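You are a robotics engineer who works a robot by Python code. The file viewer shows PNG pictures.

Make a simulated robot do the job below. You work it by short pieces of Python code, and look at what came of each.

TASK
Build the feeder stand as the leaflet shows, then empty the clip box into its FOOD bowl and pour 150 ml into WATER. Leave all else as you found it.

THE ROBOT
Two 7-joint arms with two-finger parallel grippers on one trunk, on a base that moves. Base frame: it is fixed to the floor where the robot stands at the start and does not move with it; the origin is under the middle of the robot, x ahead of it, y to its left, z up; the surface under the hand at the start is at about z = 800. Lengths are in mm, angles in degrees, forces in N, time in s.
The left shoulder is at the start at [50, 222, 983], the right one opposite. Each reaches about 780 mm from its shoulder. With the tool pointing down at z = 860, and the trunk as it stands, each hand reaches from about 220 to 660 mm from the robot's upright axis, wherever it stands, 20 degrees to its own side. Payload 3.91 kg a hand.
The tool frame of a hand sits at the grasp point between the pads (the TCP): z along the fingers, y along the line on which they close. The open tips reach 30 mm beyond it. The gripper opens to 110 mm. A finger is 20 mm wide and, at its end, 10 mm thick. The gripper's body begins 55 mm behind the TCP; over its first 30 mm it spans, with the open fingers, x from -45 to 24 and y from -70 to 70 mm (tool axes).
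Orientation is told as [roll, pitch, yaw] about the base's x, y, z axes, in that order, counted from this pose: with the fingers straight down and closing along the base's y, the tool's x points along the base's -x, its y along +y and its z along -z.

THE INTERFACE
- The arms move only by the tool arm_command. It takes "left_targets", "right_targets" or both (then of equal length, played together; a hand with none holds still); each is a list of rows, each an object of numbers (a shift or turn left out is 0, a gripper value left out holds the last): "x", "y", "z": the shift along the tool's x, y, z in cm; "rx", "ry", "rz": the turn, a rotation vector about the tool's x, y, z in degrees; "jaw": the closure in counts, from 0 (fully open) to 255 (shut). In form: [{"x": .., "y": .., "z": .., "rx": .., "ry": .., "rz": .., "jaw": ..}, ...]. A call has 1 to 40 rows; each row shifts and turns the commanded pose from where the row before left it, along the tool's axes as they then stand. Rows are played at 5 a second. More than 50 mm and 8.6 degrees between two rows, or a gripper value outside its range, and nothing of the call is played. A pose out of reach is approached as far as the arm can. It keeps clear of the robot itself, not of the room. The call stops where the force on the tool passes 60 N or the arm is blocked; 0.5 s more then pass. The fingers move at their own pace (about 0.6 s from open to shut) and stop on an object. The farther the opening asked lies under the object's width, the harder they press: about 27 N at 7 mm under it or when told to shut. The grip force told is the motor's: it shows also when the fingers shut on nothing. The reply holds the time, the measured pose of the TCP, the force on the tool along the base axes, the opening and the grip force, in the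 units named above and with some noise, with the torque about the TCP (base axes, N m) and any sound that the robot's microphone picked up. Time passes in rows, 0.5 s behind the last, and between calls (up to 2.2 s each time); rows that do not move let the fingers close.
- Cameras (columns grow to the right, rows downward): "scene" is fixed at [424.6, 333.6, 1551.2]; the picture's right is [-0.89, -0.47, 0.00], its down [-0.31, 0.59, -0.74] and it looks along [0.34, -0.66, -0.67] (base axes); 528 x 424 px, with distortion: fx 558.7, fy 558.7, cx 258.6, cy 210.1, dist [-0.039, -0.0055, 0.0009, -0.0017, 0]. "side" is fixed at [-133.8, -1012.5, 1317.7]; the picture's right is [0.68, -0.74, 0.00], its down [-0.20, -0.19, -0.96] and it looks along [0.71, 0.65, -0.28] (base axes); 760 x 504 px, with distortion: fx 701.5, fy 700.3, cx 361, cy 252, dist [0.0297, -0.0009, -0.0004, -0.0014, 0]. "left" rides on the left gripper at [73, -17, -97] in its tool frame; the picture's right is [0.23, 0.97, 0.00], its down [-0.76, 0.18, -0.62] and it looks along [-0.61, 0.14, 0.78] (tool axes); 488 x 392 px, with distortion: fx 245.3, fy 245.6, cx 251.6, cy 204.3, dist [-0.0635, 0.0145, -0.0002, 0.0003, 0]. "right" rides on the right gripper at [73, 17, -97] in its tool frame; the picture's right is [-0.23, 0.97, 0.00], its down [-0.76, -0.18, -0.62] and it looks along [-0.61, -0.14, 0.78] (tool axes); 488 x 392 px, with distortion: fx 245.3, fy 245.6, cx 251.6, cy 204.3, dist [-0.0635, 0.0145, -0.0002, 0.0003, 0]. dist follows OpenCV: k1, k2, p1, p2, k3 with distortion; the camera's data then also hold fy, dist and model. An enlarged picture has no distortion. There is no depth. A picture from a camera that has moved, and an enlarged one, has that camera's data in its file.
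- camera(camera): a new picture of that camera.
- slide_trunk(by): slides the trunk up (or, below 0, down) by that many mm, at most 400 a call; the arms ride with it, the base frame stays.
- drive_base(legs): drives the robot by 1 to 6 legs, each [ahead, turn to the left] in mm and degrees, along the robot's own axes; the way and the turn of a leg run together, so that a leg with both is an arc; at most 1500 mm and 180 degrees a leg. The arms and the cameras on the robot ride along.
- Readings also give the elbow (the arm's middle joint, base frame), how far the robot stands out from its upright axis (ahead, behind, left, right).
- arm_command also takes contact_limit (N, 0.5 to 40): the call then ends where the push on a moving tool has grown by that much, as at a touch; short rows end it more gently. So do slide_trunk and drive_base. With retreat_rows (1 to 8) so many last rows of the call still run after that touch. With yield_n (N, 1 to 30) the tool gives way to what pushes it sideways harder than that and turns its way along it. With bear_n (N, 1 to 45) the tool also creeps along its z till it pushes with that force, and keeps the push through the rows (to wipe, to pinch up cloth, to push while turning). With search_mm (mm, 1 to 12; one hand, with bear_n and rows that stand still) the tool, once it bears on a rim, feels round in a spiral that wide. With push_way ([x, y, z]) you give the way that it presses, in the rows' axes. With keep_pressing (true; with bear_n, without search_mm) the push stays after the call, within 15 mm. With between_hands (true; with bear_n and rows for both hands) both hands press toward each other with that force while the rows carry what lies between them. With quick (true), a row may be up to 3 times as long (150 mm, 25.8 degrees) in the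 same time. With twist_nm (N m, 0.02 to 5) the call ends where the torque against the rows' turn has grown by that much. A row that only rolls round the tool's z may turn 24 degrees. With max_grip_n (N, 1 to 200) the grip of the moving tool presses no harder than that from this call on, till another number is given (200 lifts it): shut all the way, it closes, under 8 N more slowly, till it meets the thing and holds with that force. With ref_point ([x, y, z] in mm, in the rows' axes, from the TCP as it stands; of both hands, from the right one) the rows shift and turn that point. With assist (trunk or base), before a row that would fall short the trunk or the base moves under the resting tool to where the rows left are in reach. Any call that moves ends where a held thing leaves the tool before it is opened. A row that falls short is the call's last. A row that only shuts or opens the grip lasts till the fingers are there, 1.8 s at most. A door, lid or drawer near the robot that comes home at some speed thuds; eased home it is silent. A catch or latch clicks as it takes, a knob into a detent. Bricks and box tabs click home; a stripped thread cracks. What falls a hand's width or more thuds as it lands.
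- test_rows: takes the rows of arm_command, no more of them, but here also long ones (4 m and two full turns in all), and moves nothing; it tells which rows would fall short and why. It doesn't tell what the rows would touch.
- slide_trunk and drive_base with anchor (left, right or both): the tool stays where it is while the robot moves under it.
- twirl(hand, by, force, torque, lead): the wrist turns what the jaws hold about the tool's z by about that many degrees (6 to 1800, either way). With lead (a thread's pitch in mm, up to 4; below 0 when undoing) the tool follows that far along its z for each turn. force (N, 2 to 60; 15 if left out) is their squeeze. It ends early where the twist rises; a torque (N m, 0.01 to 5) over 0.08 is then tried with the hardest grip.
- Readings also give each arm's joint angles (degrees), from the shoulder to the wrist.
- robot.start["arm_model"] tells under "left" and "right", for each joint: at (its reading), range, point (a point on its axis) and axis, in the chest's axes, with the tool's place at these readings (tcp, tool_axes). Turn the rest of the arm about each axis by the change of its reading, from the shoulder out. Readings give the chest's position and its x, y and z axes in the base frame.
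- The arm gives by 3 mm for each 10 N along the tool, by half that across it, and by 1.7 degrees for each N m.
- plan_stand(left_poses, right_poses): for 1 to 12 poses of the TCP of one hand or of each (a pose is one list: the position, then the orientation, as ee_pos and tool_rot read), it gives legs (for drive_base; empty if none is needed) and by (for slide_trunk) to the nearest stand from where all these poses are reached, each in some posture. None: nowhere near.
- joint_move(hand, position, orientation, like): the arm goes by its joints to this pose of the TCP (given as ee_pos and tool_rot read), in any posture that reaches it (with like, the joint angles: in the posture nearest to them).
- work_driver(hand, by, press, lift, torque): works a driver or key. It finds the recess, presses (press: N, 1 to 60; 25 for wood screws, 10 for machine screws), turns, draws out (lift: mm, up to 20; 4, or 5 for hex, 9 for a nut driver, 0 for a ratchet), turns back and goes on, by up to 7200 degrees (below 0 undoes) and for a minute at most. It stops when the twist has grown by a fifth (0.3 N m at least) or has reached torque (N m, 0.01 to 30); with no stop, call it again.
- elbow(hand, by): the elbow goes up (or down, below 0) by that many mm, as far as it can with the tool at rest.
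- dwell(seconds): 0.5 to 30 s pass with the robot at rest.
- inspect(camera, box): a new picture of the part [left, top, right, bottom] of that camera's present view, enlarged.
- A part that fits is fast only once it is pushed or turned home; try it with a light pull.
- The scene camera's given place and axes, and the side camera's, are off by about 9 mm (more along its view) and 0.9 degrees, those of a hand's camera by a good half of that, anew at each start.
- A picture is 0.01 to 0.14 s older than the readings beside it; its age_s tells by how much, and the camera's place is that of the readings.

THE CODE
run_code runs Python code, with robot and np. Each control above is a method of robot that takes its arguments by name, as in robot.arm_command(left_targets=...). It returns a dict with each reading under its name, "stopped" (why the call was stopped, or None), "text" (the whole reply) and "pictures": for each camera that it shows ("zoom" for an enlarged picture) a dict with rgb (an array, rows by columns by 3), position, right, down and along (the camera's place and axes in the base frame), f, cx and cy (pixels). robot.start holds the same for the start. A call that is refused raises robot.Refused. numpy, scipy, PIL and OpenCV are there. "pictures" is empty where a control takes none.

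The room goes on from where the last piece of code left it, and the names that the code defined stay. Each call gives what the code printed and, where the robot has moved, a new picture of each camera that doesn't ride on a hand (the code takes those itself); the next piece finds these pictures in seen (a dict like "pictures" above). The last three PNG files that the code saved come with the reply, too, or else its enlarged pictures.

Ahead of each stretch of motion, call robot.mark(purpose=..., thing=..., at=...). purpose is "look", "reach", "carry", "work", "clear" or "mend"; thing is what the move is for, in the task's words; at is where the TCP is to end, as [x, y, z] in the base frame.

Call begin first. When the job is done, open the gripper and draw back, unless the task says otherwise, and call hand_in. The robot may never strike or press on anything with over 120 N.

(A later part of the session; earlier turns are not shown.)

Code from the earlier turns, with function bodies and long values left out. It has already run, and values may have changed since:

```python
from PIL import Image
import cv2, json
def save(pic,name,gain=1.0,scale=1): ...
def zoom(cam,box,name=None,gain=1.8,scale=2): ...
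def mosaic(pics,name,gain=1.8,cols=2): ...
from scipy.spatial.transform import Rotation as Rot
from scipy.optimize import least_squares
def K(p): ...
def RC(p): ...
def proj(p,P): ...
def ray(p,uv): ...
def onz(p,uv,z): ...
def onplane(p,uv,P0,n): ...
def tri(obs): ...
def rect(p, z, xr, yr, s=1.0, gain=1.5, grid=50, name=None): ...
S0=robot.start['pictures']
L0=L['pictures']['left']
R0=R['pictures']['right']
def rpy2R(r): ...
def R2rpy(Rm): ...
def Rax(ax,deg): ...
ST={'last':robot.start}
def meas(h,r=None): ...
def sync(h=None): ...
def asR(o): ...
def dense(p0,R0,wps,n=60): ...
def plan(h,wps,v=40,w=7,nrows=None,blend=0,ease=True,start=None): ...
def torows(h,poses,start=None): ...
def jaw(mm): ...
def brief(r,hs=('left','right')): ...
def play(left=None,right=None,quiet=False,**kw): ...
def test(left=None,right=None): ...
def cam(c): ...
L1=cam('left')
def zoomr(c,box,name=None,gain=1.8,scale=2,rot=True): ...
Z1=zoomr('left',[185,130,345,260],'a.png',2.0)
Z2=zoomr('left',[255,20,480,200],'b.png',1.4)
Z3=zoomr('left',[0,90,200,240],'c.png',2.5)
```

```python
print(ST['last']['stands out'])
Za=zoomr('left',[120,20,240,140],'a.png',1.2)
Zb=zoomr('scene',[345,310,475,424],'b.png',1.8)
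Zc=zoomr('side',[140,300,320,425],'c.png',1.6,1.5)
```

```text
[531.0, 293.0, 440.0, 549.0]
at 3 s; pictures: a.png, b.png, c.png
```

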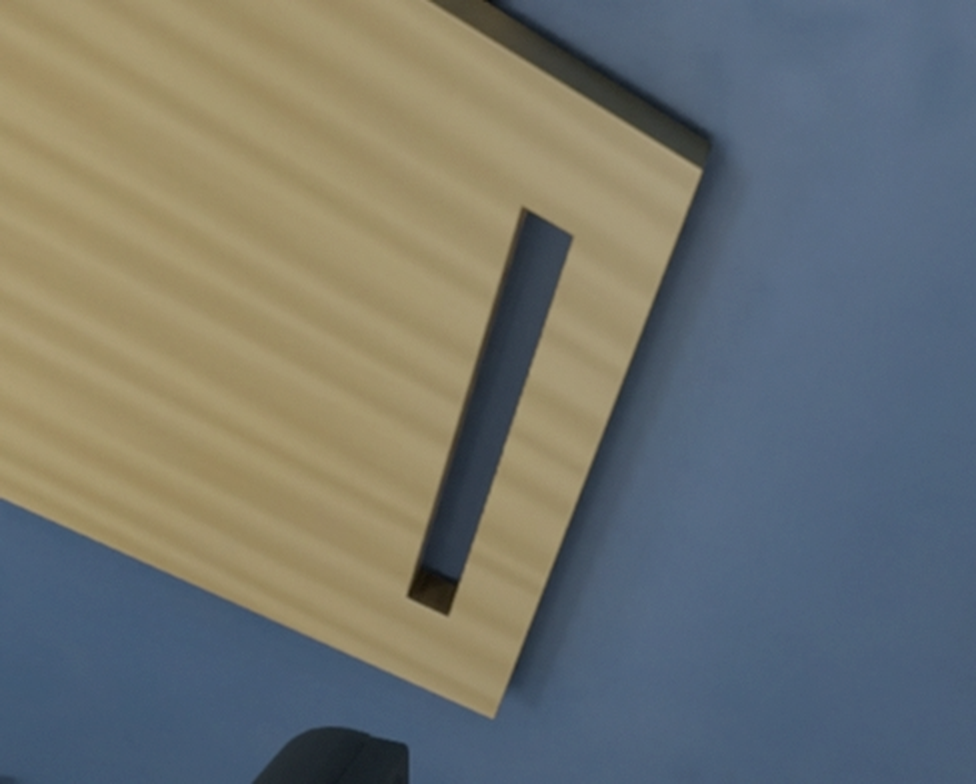

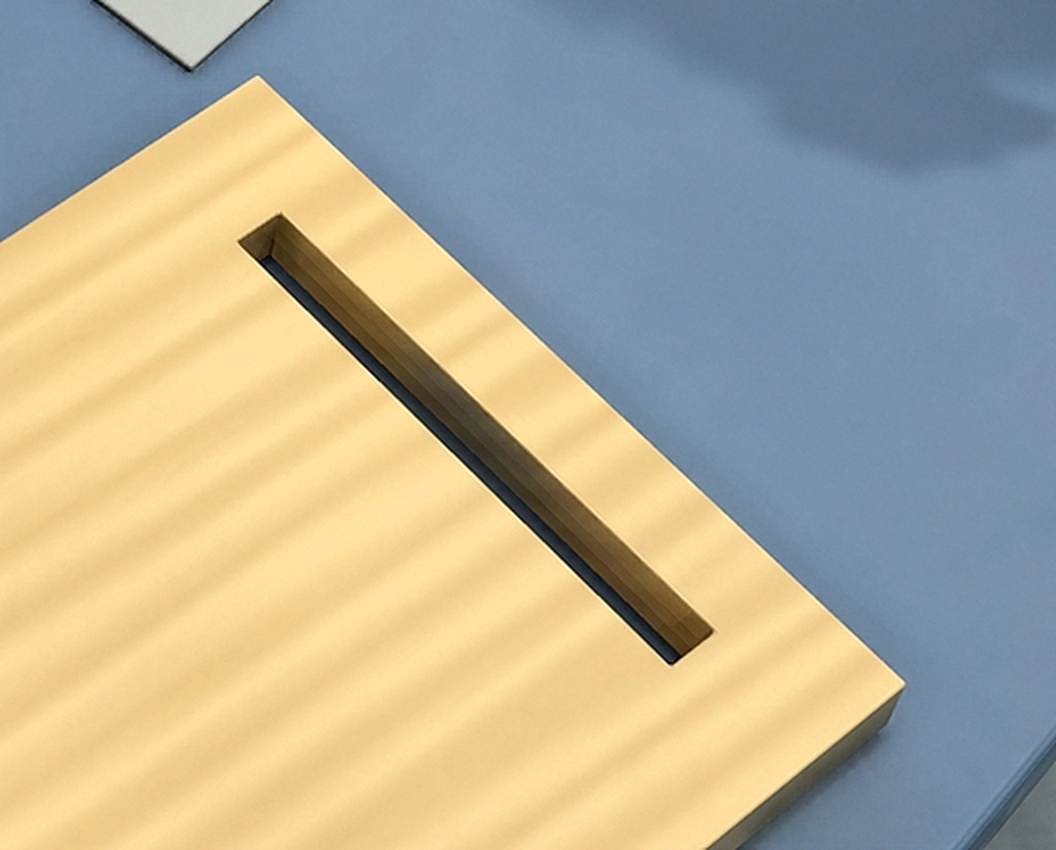

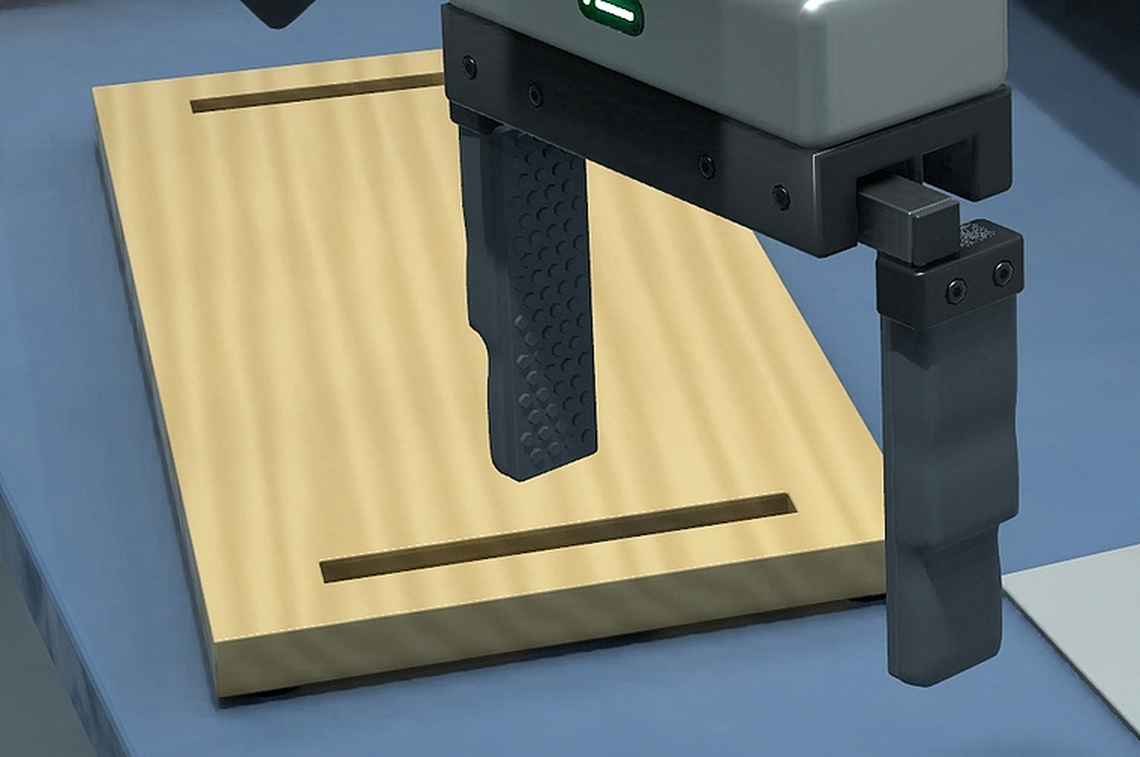

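```python
def crop(p,box,name=None,s=6,gain=1.3,marks=None,lines=None):
    a=p['rgb'][box[1]:box[3],box[0]:box[2]]
    im=cv2.resize(a,None,fx=s,fy=s,interpolation=cv2.INTER_CUBIC)
    im=np.clip(255*(im/255.*gain)**0.85,0,255).astype(np.uint8).copy()
    T=lambda uv:(np.array(uv)-box[:2]+0.5)*s-0.5
    if marks is not None:
        for uv in marks:
            q=T(uv); 
            if np.all(np.abs(q)<1e4): cv2.drawMarker(im,(int(round(q[0])),int(round(q[1]))),(255,0,0),cv2.MARKER_CROSS,9,1)
    if lines is not None:
        for l in lines:
            q=T(l); q=q[np.all(np.abs(q)<2e4,axis=1)]
            if len(q)>1: cv2.polylines(im,[np.round(q*16).astype(np.int32)],False,(255,0,255),1,cv2.LINE_AA,4)
    if name: Image.fromarray(im).save(name)
    return im
Zf1=zoomr('left',[100,120,190,200],'a.png',3)
Zf2=zoomr('left',[315,160,405,240],'b.png',3)
crop(L0,[60,15,190,170],'c.png',6)
p,Rm=meas('left')
for Z in (Zf1,Zf2):
    print((proj(Z,[p+Rm@np.array([x,y,30.]) for y in(-55,55) for x in(10,-10)])+.5)*2)
```

```text
[[ 607.1  188.3]
 [ 610.9  486. ]
 [2383.7  563.2]
 [2253.   804.1]]
[[-1491.   -205.8]
 [-1487.2    93.5]
 [  295.4   171.2]
 [  164.    413.3]]
at 3 s; pictures: a.png, b.png, c.png
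```

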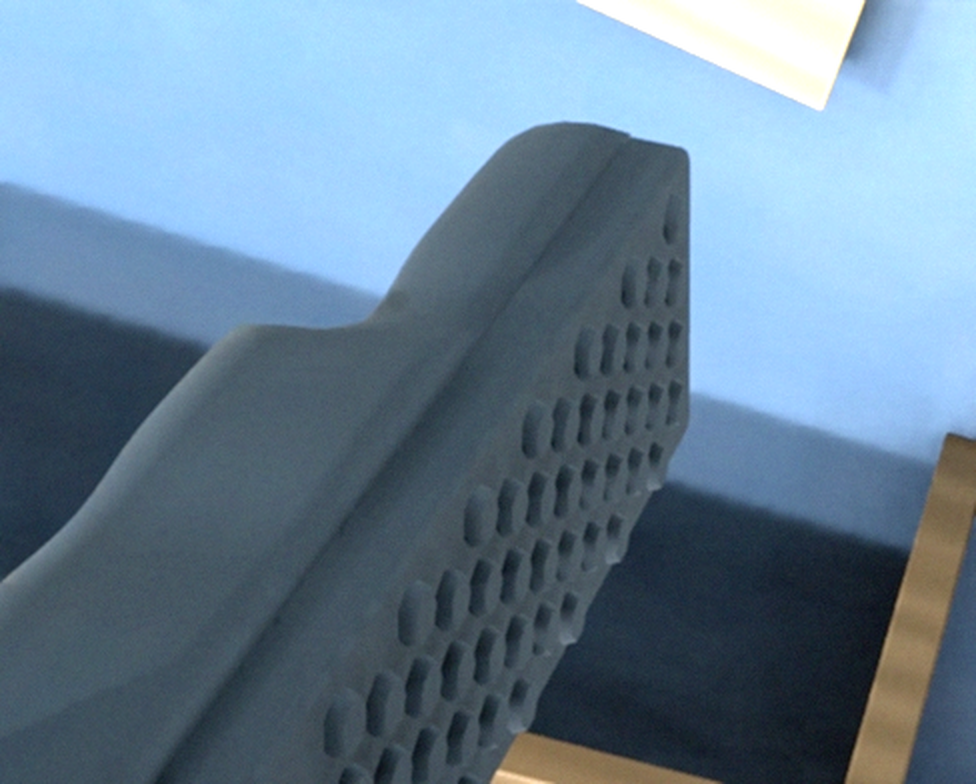

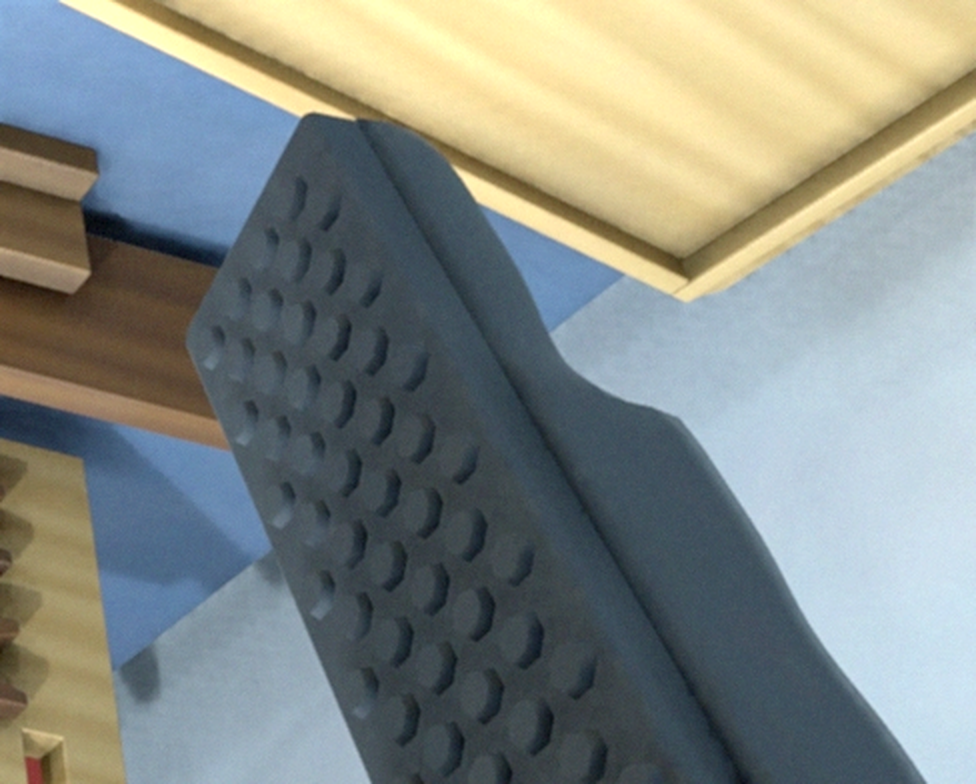

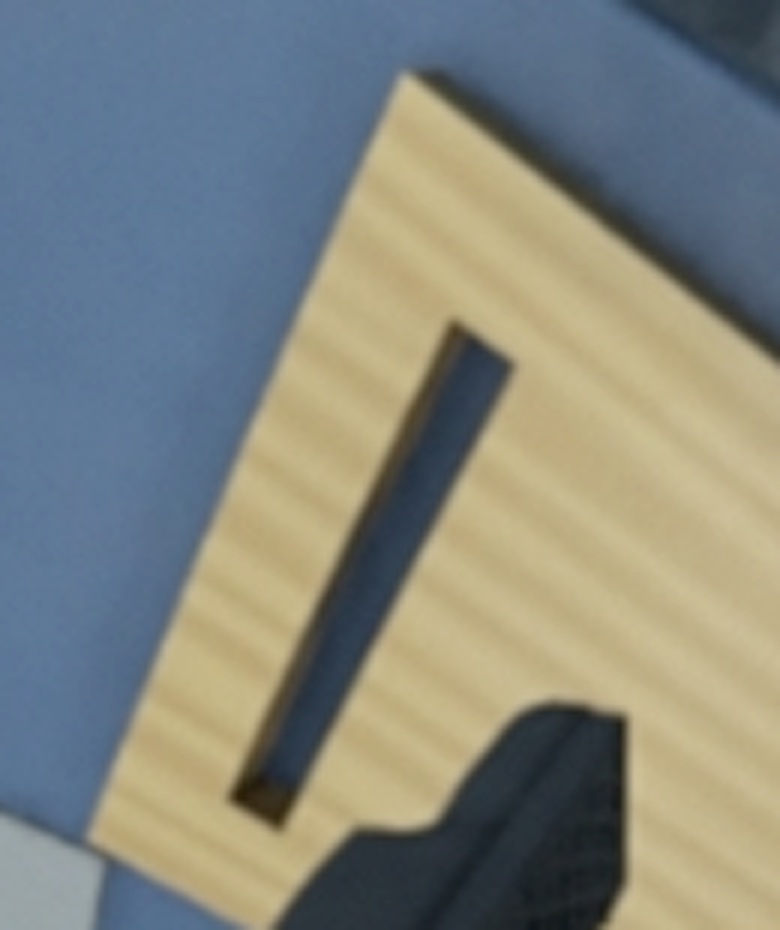

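```python
CAL={c:np.zeros(6) for c in('left','right','scene','side')}
def cor(p,c,d=None):
    d=CAL[c] if d is None else d
    q=dict(p); M=RC(p); U,_,Vt=np.linalg.svd(M); M=U@Vt
    q['position']=np.array(p['position'],float)+M.T@d[3:]
    M2=Rot.from_rotvec(np.radians(d[:3])).as_matrix()@M
    q['right'],q['down'],q['along']=M2; return q
def px(U,s=2,o=(0,0)): return (np.array(U,float)+.5)/s-.5+np.array(o)
def Rz(a): return Rax([0,0,1],a)
OBS=[]  # (cam, pic, name, uv, sigma)
def ob(c,p,d,s=2,o=(0,0),sig=0.6):
    for k,U in d.items(): OBS.append((c,p,k,px(U,s,o),sig))
# board frame: a = to the back, b = to the left
ob('left',Za,{'bFL':(702,170),'bBL':(494,718),'sLFi':(523,206),'sLFo':(574,236),'sLBo':(448,616),'sLBi':(406,597)},sig=0.8)
ob('scene',Zb,{'bBR':(259,75),'bFR':(906,684),'sRBo':(281,212),'sRBi':(237,241),'sRFi':(671,665),'sRFo':(715,632),'matFL':(190,68)},sig=0.8)
ob('side',Zc,{'bFL':(92,87),'bFR':(214,641),'sRFi':(319,562),'sRFo':(325,584),'sRBi':(787,492),'sRBo':(798,512),'sLFo':(190,100),'sLFi':(193,113),'matFL':(1002,577),'bFRb':(219,698)},s=1.5,sig=1.0)
ob('left',L0,{'bFR':(405,69),'bBR':(86,842),'sRFo':(453,319),'sRFi':(516,364),'sRBi':(281,832),'sRBo':(229,798),'matFL':(105,858)},s=6,o=(60,15),sig=0.35)
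FING=[]  # (cam,pic,pose,(sx,sy),uv)
pz=meas('left')
FING+=[('left',Zf1,pz,(1,-1),px((688,150))),('left',Zf1,pz,(-1,-1),px((690,425))),('left',Zf2,pz,(1,1),px((308,111))),('left',Zf2,pz,(-1,1),px((184,345)))]
Zr1=zoomr('right',[100,160,190,240],'a.png',3)
Zr2=zoomr('right',[315,120,405,200],'b.png',3)
Zs=zoomr('side',[60,125,135,185],'c.png',2.5,1.5)
```

```text
at 3 s; pictures: a.png, b.png, c.png
```

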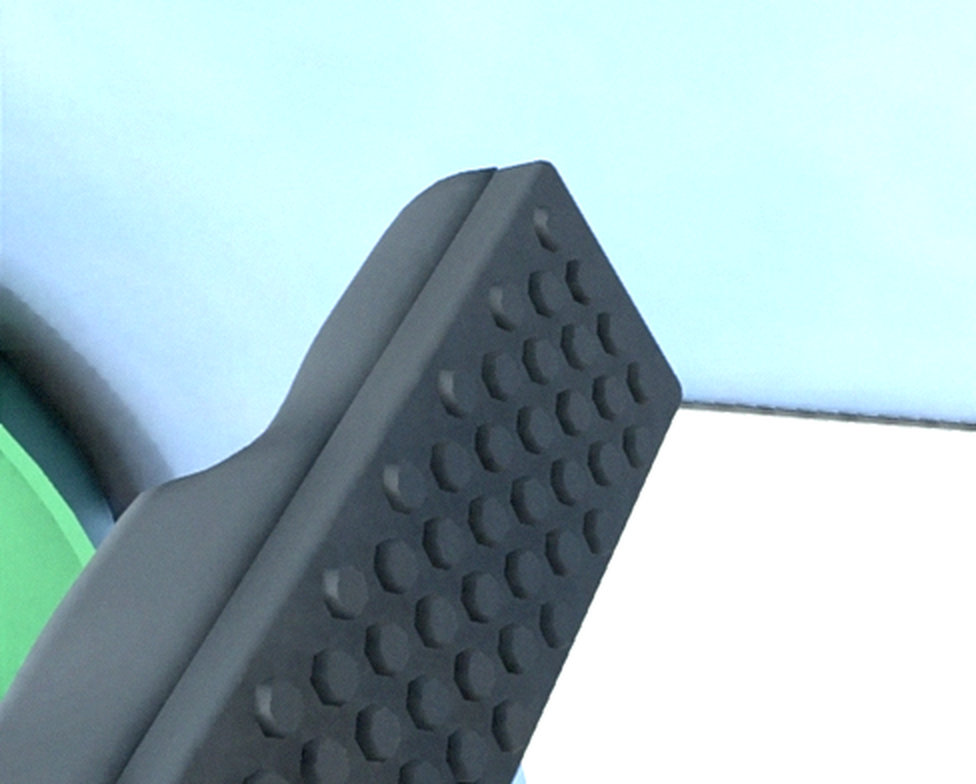

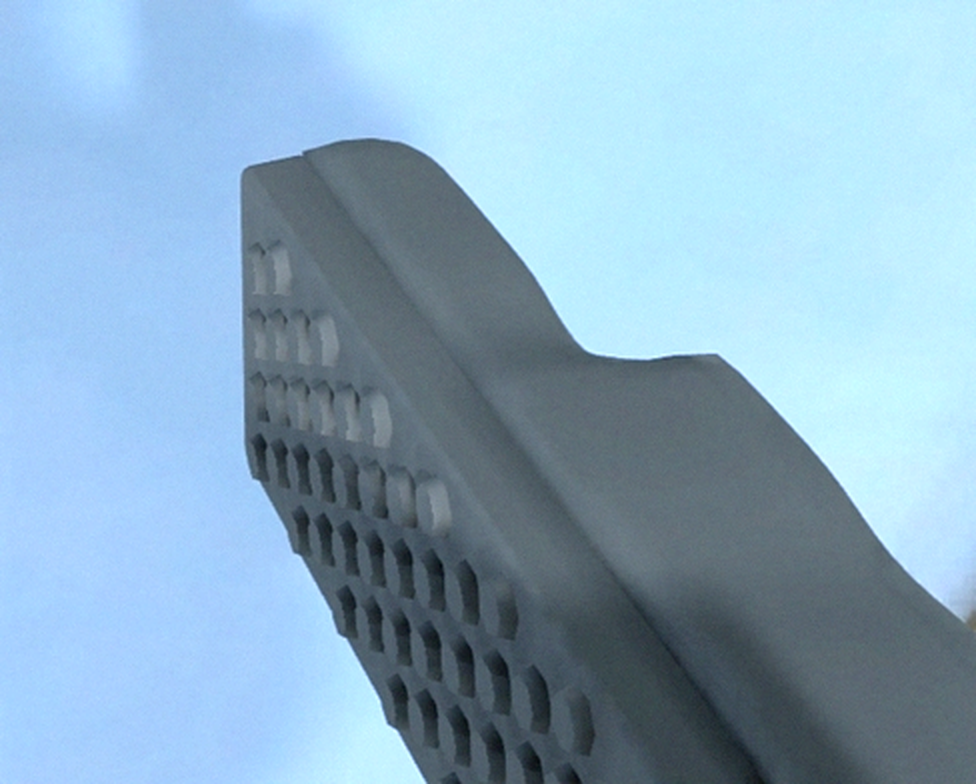

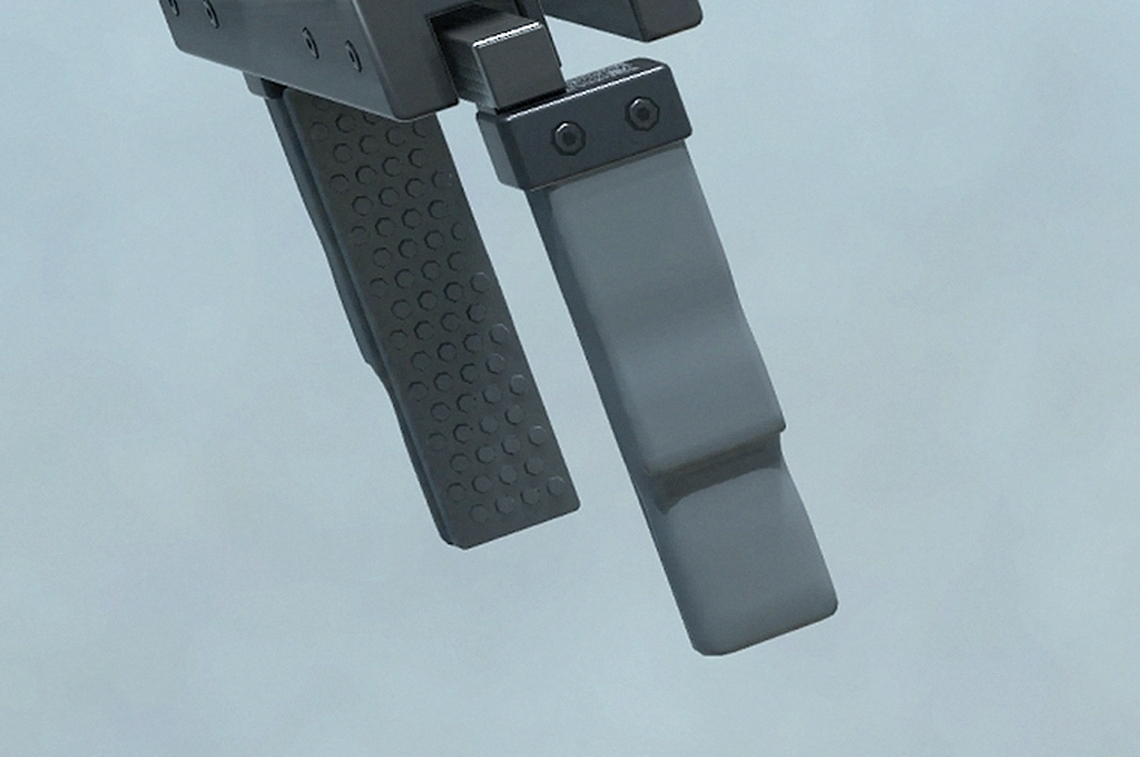

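```python
pr=meas('right')
FING+=[('right',Zr1,pr,(1,-1),px((548,158))),('right',Zr1,pr,(-1,-1),px((684,395))),('right',Zr2,pr,(1,1),px((242,168))),('right',Zr2,pr,(-1,1),px((245,447)))]
FING+=[('side',Zs,pz,(1,1),px((463,550),1.5)),('side',Zs,pz,(-1,1),px((582,510),1.5)),('side',Zc,pr,(1,1),px((520,483),1.5)),('side',Zc,pr,(-1,1),px((598,453),1.5))]
def board_pts(b):
    cx,cy,z,yaw,Lb,Wb,ds,ws,ls,th=b; Rm=Rz(yaw); P={}
    for f,sa in(('F',-1),('B',1)):
        for l,sb in(('L',1),('R',-1)):
            P['b'+f+l]=(sa*Wb/2,sb*Lb/2,0); P['b'+f+l+'b']=(sa*Wb/2,sb*Lb/2,-th)
            P['s'+l+f+'i']=(sa*ls/2,sb*(ds-ws/2),0); P['s'+l+f+'o']=(sa*ls/2,sb*(ds+ws/2),0)
    return {k:np.array([cx,cy,z])+Rm@np.array(v) for k,v in P.items()}
B=np.array([535,-35,818,-27,380,175,160,13,115,15.]); FREE={'matFL':np.array([530,-250,801.])}; FP=np.array([9.7,55.3,30.])
CN=['left','right','scene','side']
def BA(verbose=True):
    global B,FP
    fk=list(FREE)
    def unpack(x): return {c:x[6*i:6*i+6] for i,c in enumerate(CN)},x[24:34],x[34:37],{k:x[37+3*i:40+3*i] for i,k in enumerate(fk)}
    def res(x,det=False):
        cal,b,fp,fr=unpack(x); P=board_pts(b); P.update(fr); r=[];D=[]
        for c,p,k,uv,s in OBS:
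            e=(proj(cor(p,c,cal[c]),P[k])[0]-uv); r+=list(e/np.hypot(s,p['f']*0.0008)); D.append((c,k,e))
        for c,p,(tp,tR),(sx,sy),uv in FING:
            e=(proj(cor(p,c,cal[c]),tp+tR@(fp*[sx,sy,1]))[0]-uv); r+=list(e/(3 if c!='side' else 3)); D.append((c,'fing',e))
        for c in CN:
            s=(0.4,3.5) if c in('left','right') else (0.7,7)
            r+=list(cal[c][:3]/s[0])+list(cal[c][3:]/s[1])
        r+=list((fp-[9.7,55.3,30])/[.5,.4,.7])
        return D if det else np.array(r)
    x0=np.r_[np.concatenate([CAL[c] for c in CN]),B,FP,np.concatenate([FREE[k] for k in fk])]
    s=least_squares(res,x0,loss='soft_l1',x_scale='jac'); cal,B,FP,fr=unpack(s.x); CAL.update(cal); FREE.update(fr)
    sd=np.sqrt(np.diag(np.linalg.pinv(s.jac.T@s.jac)))
    with np.printoptions(precision=2):
        for i,c in enumerate(CN): print(c,CAL[c],'+-',sd[6*i:6*i+6])
        print('B',B,'+-',sd[24:34]); print('FP',FP); print(FREE); print('cost',s.cost,len(s.fun))
    if verbose:
        print('; '.join(f'{c} {k} {e}' for c,k,e in res(s.x,True)))
BA()
```

```text
left [ 0.13  0.19 -0.14 -2.42  4.22 -6.96] +- [0.22 0.21 0.17 0.71 0.73 1.25]
right [-0.   -0.15 -0.18  4.32 -0.18 -0.08] +- [0.38 0.42 0.22 1.26 1.09 1.25]
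scene [-0.67  0.1   0.14 -0.55 -2.79  3.58] +- [0.39 0.34 0.33 5.84 6.7  4.15]
side [-0.23  0.3   0.5   0.38 -3.92  0.66] +- [0.16 0.16 0.2  2.57 3.07 5.29]
B [531.86 -33.59 818.31 -26.79 397.86 179.18 170.76  12.4  120.36  15.47] +- [1.05 1.03 1.25 0.12 0.84 0.92 0.38 0.34 0.65 1.15]
FP [ 9.62 55.56 30.21]
{'matFL': array([ 538.78, -260.31,  800.83])}
cost 11.304848310088573 111
left bFL [ 0.2 -0.3]; left bBL [-0.3  0.3]; left sLFi [0.2 0.3]; left sLFo [-0.4 -0.1]; left sLBo [ 0.2 -0. ]; left sLBi [ 0.5 -0.3]; scene bBR [-0.3 -0. ]; scene bFR [0.4 0.1]; scene sRBo [-0.2  0.7]; scene sRBi [0.7 0.3]; scene sRFi [-0.2 -0.2]; scene sRFo [-0.7 -0.4]; scene matFL [ 0.3 -0.5]; side bFL [0.6 1.7]; side bFR [0.2 0.1]; side sRFi [ 0.6 -0.8]; side sRFo [ 0.6 -1. ]; side sRBi [-0.5 -1. ]; side sRBo [-0.8 -0.9]; side sLFo [1.  1.2]; side sLFi [1.4 1.3]; side matFL [-1.7  2.4]; side bFRb [-0.3  0. ]; left bFR [-0.1  0.1]; left bBR [ 0.1 -0.5]; left sRFo [ 0.  -0.4]; left sRFi [ 0.2 -0.1]; left sRBi [0.  0.3]; left sRBo [-0.5  0.5]; left matFL [-0.   0.2]; left fing [ 1.2 -0.7]; left fing [-0.6 -0. ]; left fing [-1.3  2.3]; left fing [ 0.1 -1. ]; right fing [0.2 0.3]; right fing [ 0.  -1.1]; right fing [-0.7 -1.6]; right fing [0.8 3.1]; side fing [-0.3 -0. ]; side fing [-1.  -1.5]; side fing [0.3 0.4]; side fing [ 0.6 -0.1]
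at 3 s; pictures: none, as the robot has not moved
```

```python
z1=cor(Z1,'left'); z2=cor(Z2,'left'); z3=cor(Z3,'left'); l1=cor(L1,'left'); l0=cor(L0,'left'); r0=cor(R0,'right'); sc=cor(S0['scene'],'scene'); sd=cor(S0['side'],'side')
e=np.vstack([onz(r0,px([(200,4),(600,54),(960,112)]),800),onz(l0,px([(285,2),(600,212),(900,430)]),800),onz(z2,px([(500,165),(905,398)]),800)])
print(e); 
c=np.polyfit(e[:,1],e[:,0],1); print(c,np.degrees(np.arctan(c[0])), np.polyval(c,e[:,1])-e[:,0])
TY=-np.degrees(np.arctan(c[0])); RT=Rz(TY)
uv_=lambda P:np.array(P)@RT
W_=lambda P:np.array(P,float)@RT.T
print('edge',uv_(e))
print('left table end',uv_(onz(z2,px([(912,400),(848,455),(470,750)]),800)),uv_(onz(z1,px([(925,525),(838,590)]),800)))
print('rack base',uv_(onz(z1,px([(443,167),(820,272)]),800)))
for z in (806,810): print('rail br',uv_(onz(z1,px([(122,136),(880,342)]),z)),'red',uv_(onz(z1,px([(54,453),(210,485)]),z)))
for z in (820,825): print('side1',uv_(onz(z1,px([(266,330),(812,463)]),z)),'side2',uv_(onz(z1,px([(227,427)]),z)))
print('shelf leg',uv_(onz(z1,px([(46,204),(72,211)]),800)))
Zred=zoomr('scene',[0,290,130,424]); zr=cor(Zred,'scene')
X,er=tri([(zr,px((217,541))),(z1,px((54,453)))]); print('red corner',uv_(X),er)
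X,er=tri([(zr,px((54,556))),(z1,px((110,520)))]); print('red notch',uv_(X),er)
X,er=tri([(zr,px((515,668))),(z3,px((908,577)))]); print('shelf corner',uv_(X),er)
print('board',uv_(B[:3]),B[3]-TY)
for z in (830,840): print('deck',uv_(onz(z2,px([(330,95),(885,510),(520,742),(42,505)]),z)))
```

```text
[[ 211.8 -526.8  800. ]
 [ 272.5 -358.4  800. ]
 [ 333.1 -184.4  800. ]
 [ 339.6 -162.1  800. ]
 [ 403.1   23.5  800. ]
 [ 512.1  337.2  800. ]
 [ 543.8  427.5  800. ]
 [ 619.3  634.8  800. ]]
[  0.3 396.1] 19.20709322263347 [ 0.8 -1.2 -1.3  0.   1.1  1.4  1.2 -2.1]
edge [[ 373.3 -427.8  800. ]
 [ 375.2 -248.8  800. ]
 [ 375.2  -64.5  800. ]
 [ 374.   -41.3  800. ]
 [ 373.   154.8  800. ]
 [ 372.7  486.9  800. ]
 [ 372.8  582.6  800. ]
 [ 376.   803.2  800. ]]
left table end [[375.4 806.7 800. ]
 [403.6 809.1 800. ]
 [633.  809.3 800. ]] [[760.2 809.8 800. ]
 [829.7 808.3 800. ]]
rack base [[644.9 504.4 800. ]
 [632.9 662.1 800. ]]
rail br [[675.4 389.5 806. ]
 [652.2 703.6 806. ]] red [[886.  404.  806. ]
 [878.  479.5 806. ]]
rail br [[671.6 389.3 810. ]
 [648.6 700.4 810. ]] red [[880.2 403.7 810. ]
 [872.2 478.5 810. ]]
side1 [[739.8 466.8 820. ]
 [719.5 714.8 820. ]] side2 [[810.4 470.6 820. ]]
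side1 [[734.1 465.7 825. ]
 [714.1 710.5 825. ]] side2 [[803.8 469.4 825. ]]
shelf leg [[728.5 369.9 800. ]
 [727.9 380.1 800. ]]
red corner [878.9 404.4 810.6] [0.7, 0.7]
red notch [876.8 435.9 840.5] [0.2, 0.2]
shelf corner [729.  380.4 914.3] [0.2, 0.2]
board [513.3 143.3 818.3] -7.582069795087925
deck [[372.2 502.8 830. ]
 [407.3 817.9 830. ]
 [590.7 797.2 830. ]
 [555.5 483.3 830. ]]
deck [[370.1 499.5 840. ]
 [404.3 806.3 840. ]
 [582.9 786.2 840. ]
 [548.6 480.5 840. ]]
at 3 s; pictures: 043_zoom.png
```

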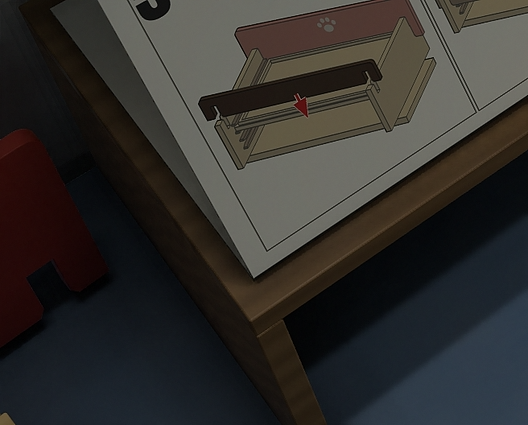

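```python
def endpose(legs,s=None):
    x,y,h=s if s is not None else ST['last']['robot x, y, heading']
    for d,a in legs:
        if abs(a)<1e-6: x+=d*np.cos(np.radians(h)); y+=d*np.sin(np.radians(h))
        else:
            Rr=d/np.radians(a); x+=Rr*(np.sin(np.radians(h+a))-np.sin(np.radians(h))); y-=Rr*(np.cos(np.radians(h+a))-np.cos(np.radians(h))); h+=a
    return np.array([x,y,h])
def PS(lp=None,rp=None):
    kw={}
    if lp: kw['left_poses']=[[float(a) for a in p] for p in lp]
    if rp: kw['right_poses']=[[float(a) for a in p] for p in rp]
    r=robot.plan_stand(**kw); print(r['text'])
    if r.get('legs') is not None:
        e=endpose(r['legs']); print('   -> uv',uv_([e[0],e[1],0])[:2],'rel heading',round(e[2]-TY,1))
    return r
for u in (730,870,1000,1300):
    PS([list(W_([u,600,915]))+[0,0,75]])
PS([list(W_([870,600,915]))+[0,0,75],list(W_([870,600,1060]))+[0,0,75],list(W_([730,590,915]))+[0,0,75],list(W_([490,-26,930]))+[0,0,-27],list(W_([535,312,930]))+[0,0,153]])
```

```text
legs: [[0.0, 36.9], [375.0, 0.0], [0.0, -66.9]]
by: 0.0
   -> uv [209.9 313.2] rel heading -10.7
legs: [[0.0, 31.0], [437.3, 0.0], [0.0, -61.0]]
by: -100.0
   -> uv [280.7 338. ] rel heading -10.7
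legs: None
by: None
legs: None
by: None
legs: None
by: None
at 3 s; pictures: scene, side
```

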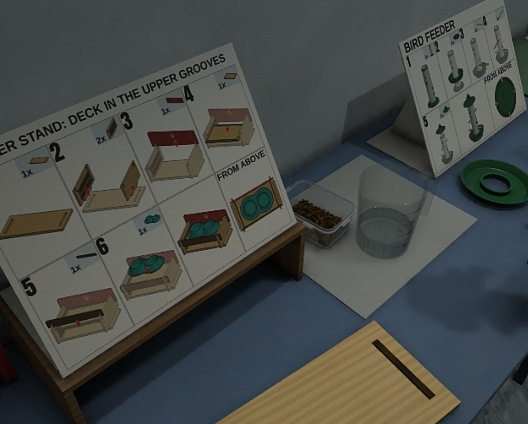

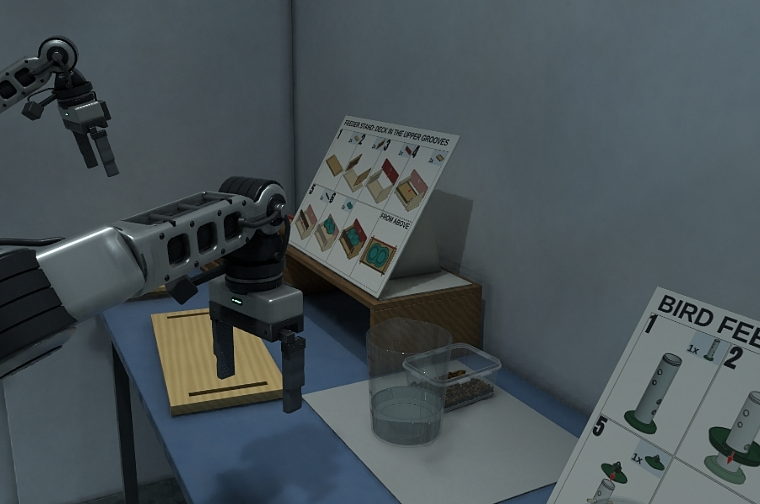

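```python
for u in (850,900,950,1000,1050,1100):
    print(u); PS([list(W_([u,250,1000]))+[0,0,75]])
print('behind'); PS([list(W_([-1000,-250,1000]))+[0,0,75]])
```

```text
850
legs: [[0.0, 33.7], [270.4, 0.0], [0.0, -123.7]]
by: 100.0
   -> uv [164.1 217.5] rel heading -70.7
900
legs: [[0.0, 33.7], [270.4, 0.0], [0.0, -123.7]]
by: 200.0
   -> uv [164.1 217.5] rel heading -70.7
950
legs: None
by: None
1000
legs: None
by: None
1050
legs: None
by: None
1100
legs: None
by: None
behind
legs: [[0.0, 6.3], [-679.2, 0.0], [0.0, -6.3]]
by: 0.0
   -> uv [-611.1 -292. ] rel heading 19.3
at 3 s; pictures: scene, side
```

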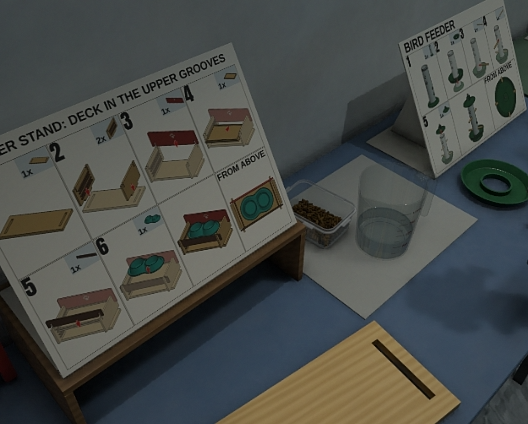

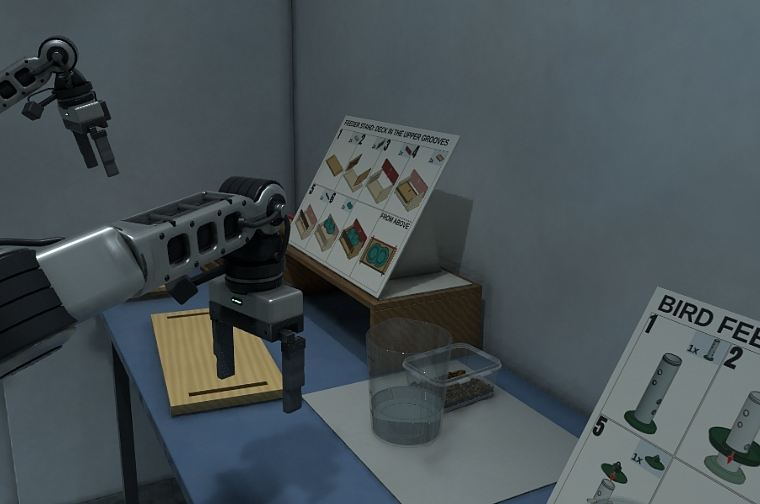

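```python
AM=robot.start['arm_model']
def fk(h,q):
    m=AM[h]; Rm=np.eye(3); t=np.zeros(3); pts=[];axs=[]
    for i in range(7):
        a=np.array(m['axis'][i]); a=a/np.linalg.norm(a); p=np.array(m['point'][i])
        pts.append(Rm@p+t); axs.append(Rm@a)
        Ri=Rot.from_rotvec(a*np.radians(q[i]-m['at'][i])).as_matrix()
        t=Rm@(p-Ri@p)+t; Rm=Rm@Ri
    return Rm@np.array(m['tcp'])+t, Rm@np.array(m['tool_axes']).T, np.array(pts), np.array(axs)
def chestT(st): # st = x,y,heading,chest z (world)
    return np.array([st[0],st[1],st[3]]),Rz(st[2])
def stand_now():
    r=ST['last']; return [r['chest position'][0],r['chest position'][1],r['robot x, y, heading'][2],r['chest position'][2]]
def stand_uv(u,v,h,z): 
    p=W_([u,v,0]); return [p[0],p[1],h+TY,z]
def ik(h,st,p,Rm,q0,it=60,centre=0.0):
    c,Rc=chestT(st); pt=Rc.T@(np.array(p)-c); Rt=Rc.T@asR(Rm); q=np.array(q0,float); rg=np.array(AM[h]['range'])
    for k in range(it):
        f,F,pts,ax=fk(h,q); e=np.r_[(pt-f)/200,Rot.from_matrix(Rt@F.T).as_rotvec()]
        J=np.vstack([np.cross(ax,f-pts).T/200,ax.T])
        mid=rg.mean(1); hw=(rg[:,1]-rg[:,0])/2; s=(q-mid)/hw
        Wt=np.diag(1/(1+30*np.clip(np.abs(s)-0.85,0,1)/0.15))
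        Jp=Wt@J.T@np.linalg.inv(J@Wt@J.T+1e-4*np.eye(6)); dq=Jp@e
        if centre and k<it-8: dq+=(np.eye(7)-Jp@J)@(-centre*s**7)
        elif np.linalg.norm(e)<5e-4: break
        n=np.abs(dq).max(); dq*=min(1,0.35/max(n,1e-9))
        q=np.clip(q+np.degrees(dq),rg[:,0],rg[:,1])
    f,F,pts,ax=fk(h,q); err=np.linalg.norm(pt-f)+3*np.degrees(Rot.from_matrix(Rt@F.T).magnitude())
    mar=np.minimum(q-rg[:,0],rg[:,1]-q)
    return q,err,mar,pts@Rc.T+c
def track(h,st,poses,q0,show=True,centre=0.15):
    q=np.array(q0,float); prev=None; worst=(999,0); out=[]
    for i,(p,o) in enumerate(poses):
        Rm=asR(o); p=np.array(p,float)
        steps=[(p,Rm)] if prev is None else [(a,b) for a,b,_ in plan(h,[(p,Rm)],v=70,w=15,ease=False,start=prev)]
        mm=999; me=0
        for a,b in steps:
            q,err,mar,pts=ik(h,st,a,b,q,it=16 if prev is not None else 50,centre=centre); me=max(me,err)
            if mar.min()<mm: mm=mar.min(); mj=mar.argmin()+1
        prev=(p,Rm); out.append((q,me,mm))
        if show: print(i,np.round(q),'err %.1f'%me,'margin %.0f (j%d)'%(mm,mj),'elbow uv',np.round(uv_(pts[3])))
    return out
q=ST['last']['left_joint angles']; f,F,_,_=fk('left',q); c,Rc=chestT(stand_now()); print(c+Rc@f,R2rpy(Rc@F))
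U=lambda u,v,z:W_([u,v,z])
ry=TY+4.4+90
seq=[(U(600,560,1100),(0,0,ry)),(U(730,590,935),(0,0,ry)),(U(730,590,1080),(0,0,ry)),(U(535,312,1000),(0,0,153)),(U(535,312,935),(0,0,153)),(U(535,312,1050),(0,0,153)),
     (U(800,595,1050),(0,0,ry)),(U(800,595,935),(0,0,ry)),(U(800,595,1080),(0,0,ry)),(U(600,200,1130),(0,0,20)),(U(490,-26,1000),(0,0,-27)),(U(490,-26,935),(0,0,-27)),(U(490,-26,1050),(0,0,-27)),
     (U(870,600,1050),(0,0,ry)),(U(870,600,915),(0,0,ry)),(U(870,600,1000),(0,0,ry)),(U(615,130,1080),(0,0,63)),(U(615,130,1000),(0,0,63))]
for s in [(200,200,-25,1000),(220,200,-10,1000),(200,170,-25,1050)]:
    print(s); track('left',stand_uv(*s),seq,q)
```

```text
[ 499.9  260.7 1130. ] [ -0.  -15.   -9.8]
(200, 200, -25, 1000)
0 [ 170.   82. -114.   90.  -74.  115.  -46.] err 207.9 margin 0 (j1) elbow uv [ 480.  637. 1058.]
1 [ 15. 115. -19.  84. -66.  90. -73.] err 180.7 margin 0 (j1) elbow uv [ 445.  633. 1119.]
2 [ -1. 135. -13.  63. -44. 100. -88.] err 0.0 margin 12 (j2) elbow uv [ 449.  564. 1208.]
3 [  7. 132.  26. 131. -38.  84.  62.] err 0.0 margin 13 (j2) elbow uv [ 425.  579. 1205.]
4 [  0. 128.  23. 139. -49.  75.  68.] err 0.0 margin 5 (j4) elbow uv [ 453.  582. 1188.]
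5 [  5. 131.  34. 122. -35.  94.  63.] err 0.0 margin 12 (j4) elbow uv [ 430.  578. 1204.]
6 [-25. 134.  -5.  41. -38.  99. -96.] err 0.0 margin 13 (j2) elbow uv [ 526.  530. 1178.]
7 [-21. 124.  -6.  62. -47.  83. -87.] err 0.0 margin 18 (j2) elbow uv [ 513.  571. 1149.]
8 [ -30.  138.   -8.   30.  -32.  105. -101.] err 0.1 margin 9 (j2) elbow uv [ 539.  510. 1179.]
9 [-31. 146.  70.  88. -43. 108. -63.] err 0.1 margin 1 (j2) elbow uv [ 528.  460. 1217.]
10 [-58. 147.  90.  93. -58.  91. -74.] err 260.1 margin 0 (j2) elbow uv [ 602.  418. 1137.]
11 [-66. 147.  89.  99. -67.  87. -70.] err 257.1 margin 0 (j1) elbow uv [ 617.  411. 1106.]
12 [-52. 147.  90.  88. -52.  94. -78.] err 268.7 margin 0 (j2) elbow uv [ 587.  425. 1160.]
13 [ -57.  138.    4.    2.  -26.  109. -110.] err 180.6 margin 0 (j2) elbow uv [ 602.  476. 1104.]
14 [ -61.  132.    1.   20.  -22.   91. -104.] err 17.5 margin 0 (j4) elbow uv [ 600.  501. 1081.]
15 [ -49.  134.    6.   22.  -33.   97. -103.] err 25.6 margin 5 (j1) elbow uv [ 583.  502. 1122.]
16 [-52. 147.  89.  85. -57. 108. -10.] err 46.2 margin 0 (j2) elbow uv [ 587.  425. 1160.]
17 [-56. 147.  83.  97. -61.  97.  -8.] err 24.2 margin 0 (j2) elbow uv [ 599.  420. 1142.]
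(220, 200, -10, 1000)
0 [ 170.   66. -137.   91.  -61.  115.  -55.] err 41.2 margin 0 (j1) elbow uv [ 391.  666. 1129.]
1 [ 132.   68. -123.   80.  -77.   99.  -68.] err 5.8 margin 0 (j6) elbow uv [ 454.  659. 1076.]
2 [ 147.   51. -134.   58.  -65.  111.  -78.] err 0.1 margin 4 (j6) elbow uv [ 465.  609. 1158.]
3 [ 142.   48. -106.  124.  -49.   93.   73.] err 0.1 margin 5 (j6) elbow uv [ 476.  594. 1164.]
4 [ 133.   51. -107.  131.  -59.   86.   78.] err 0.0 margin 13 (j4) elbow uv [ 496.  598. 1135.]
5 [ 147.   46. -105.  116.  -43.   98.   70.] err 0.0 margin 17 (j6) elbow uv [ 464.  586. 1184.]
6 [ 128.   39. -129.   28.  -65.  109.  -92.] err 0.1 margin 6 (j6) elbow uv [ 534.  547. 1138.]
7 [ 119.   54. -117.   54.  -75.   97.  -79.] err 0.0 margin 13 (j6) elbow uv [ 515.  608. 1083.]
8 [ 121.   26. -134.    2.  -61.  115. -107.] err 22.1 margin 0 (j4) elbow uv [ 567.  486. 1127.]
9 [ -66.  -23. -147.    2. -164. -115.  -47.] err 1632.5 margin 0 (j2) elbow uv [ 36. 330. 906.]
10 [ 40. -23. -43.   2. -62. -98. 172.] err 1297.4 margin 0 (j1) elbow uv [468. 251. 805.]
11 [ 169.  -23.  -64.    2. -101.   -8.  172.] err 1321.5 margin 0 (j2) elbow uv [ 325.  272. 1264.]
12 [ 106.  -23. -128.    2.  -71.  115.  155.] err 934.9 margin 0 (j1) elbow uv [ 542.  236. 1064.]
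13 [170.  57.  13.   2. -39. -92. 113.] err 1294.2 margin 0 (j2) elbow uv [ 360.  657. 1160.]
14 [ 170.  -15.   21.    2.  -67. -110.  172.] err 1267.6 margin 0 (j1) elbow uv [ 327.  334. 1288.]
15 [ 111.   53.  -37.   27. -147. -114.  168.] err 1158.8 margin 0 (j1) elbow uv [ 515.  608. 1082.]
16 [ 165.  -15. -147.   73. -164.  -88.  119.] err 540.6 margin 0 (j3) elbow uv [ 379.  307. 1271.]
17 [ 164.  -18. -147.   87. -164.  -72.  117.] err 121.6 margin 0 (j3) elbow uv [ 381.  294. 1265.]
(200, 170, -25, 1050)
0 [ 39. 137. -30.  99. -52. 101. -76.] err 0.0 margin 10 (j2) elbow uv [ 321.  593. 1223.]
1 [ 16. 113. -30.  83. -66.  82. -78.] err 0.0 margin 16 (j2) elbow uv [ 444.  607. 1159.]
2 [  5. 126. -14.  68. -53.  97. -87.] err 0.0 margin 18 (j6) elbow uv [ 446.  568. 1224.]
3 [ 14. 130.  10. 139. -46.  77.  59.] err 0.0 margin 5 (j4) elbow uv [ 410.  567. 1242.]
4 [  5. 126.   5. 144. -60.  68.  66.] err 11.9 margin 0 (j4) elbow uv [ 444.  567. 1226.]
5 [ 14. 127.  19. 132. -41.  88.  60.] err 0.0 margin 4 (j4) elbow uv [ 412.  573. 1234.]
6 [-24. 123.   7.  46. -54.  97. -94.] err 0.0 margin 18 (j6) elbow uv [ 521.  539. 1193.]
7 [-23. 115.   0.  60. -58.  82. -88.] err 0.0 margin 26 (j6) elbow uv [ 514.  567. 1157.]
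8 [ -27.  130.   -3.   38.  -42.   99. -100.] err 0.0 margin 16 (j6) elbow uv [ 529.  514. 1212.]
9 [-28. 138.  63. 101. -44. 101. -64.] err 0.0 margin 9 (j2) elbow uv [ 524.  470. 1252.]
10 [-64. 147.  90. 102. -64.  88. -70.] err 213.0 margin 0 (j2) elbow uv [ 614.  383. 1163.]
11 [-66. 147.  83. 107. -70.  81. -68.] err 216.3 margin 0 (j1) elbow uv [ 617.  381. 1154.]
12 [-57. 147.  90.  97. -57.  91. -74.] err 216.0 margin 0 (j2) elbow uv [ 599.  389. 1191.]
13 [ -62.  134.   24.    2.  -43.  104. -112.] err 123.4 margin 0 (j2) elbow uv [ 605.  457. 1132.]
14 [ -66.  129.   -0.   15.  -15.   88. -109.] err 48.6 margin 0 (j1) elbow uv [ 600.  482. 1109.]
15 [ -53.  130.    2.   22.  -29.   92. -107.] err 22.9 margin 0 (j1) elbow uv [ 585.  485. 1151.]
16 [-50. 144.  80.  98. -56. 100. -11.] err 0.1 margin 3 (j2) elbow uv [ 584.  411. 1210.]
17 [-52. 142.  71. 107. -61.  87.  -9.] err 0.1 margin 4 (j2) elbow uv [ 591.  418. 1195.]
at 3 s; pictures: none, as the robot has not moved
```

```python
ZC={}
for h in('left','right'):
    f,F,pts,ax=fk(h,np.zeros(7)); ZC[h]=(f,F,pts,ax)
    with np.printoptions(precision=3): print(h,f,'\n',np.round(F,2).tolist(),'\n',np.round(pts).tolist(),'\n',np.round(ax,3).tolist())
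```

```text
left [  50.147  222.266 -775.669] 
 [[-1.0, 0.0, 0.0], [0.0, 1.0, -0.0], [-0.0, -0.0, -1.0]] 
 [[50.0, 158.0, 0.0], [50.0, 222.0, 0.0], [50.0, 222.0, -89.0], [70.0, 222.0, -298.0], [50.0, 222.0, -390.0], [50.0, 222.0, -586.0], [50.0, 222.0, -641.0]] 
 [[0.0, -1.0, 0.0], [1.0, 0.0, 0.0], [-0.0, -0.0, 1.0], [0.0, -1.0, -0.0], [-0.0, -0.0, 1.0], [0.0, -1.0, 0.0], [-0.0, 0.0, 1.0]]
right [  49.869 -222.191 -775.71 ] 
 [[-1.0, 0.0, -0.0], [0.0, 1.0, 0.0], [0.0, 0.0, -1.0]] 
 [[50.0, -158.0, 0.0], [50.0, -222.0, 0.0], [50.0, -222.0, -89.0], [70.0, -222.0, -298.0], [50.0, -222.0, -390.0], [50.0, -222.0, -586.0], [50.0, -222.0, -641.0]] 
 [[0.0, -1.0, 0.0], [-1.0, 0.0, 0.0], [-0.0, 0.0, -1.0], [0.0, -1.0, -0.0], [-0.0, -0.0, -1.0], [0.0, -1.0, -0.0], [-0.0, 0.0, -1.0]]
at 3 s; pictures: none, as the robot has not moved
```

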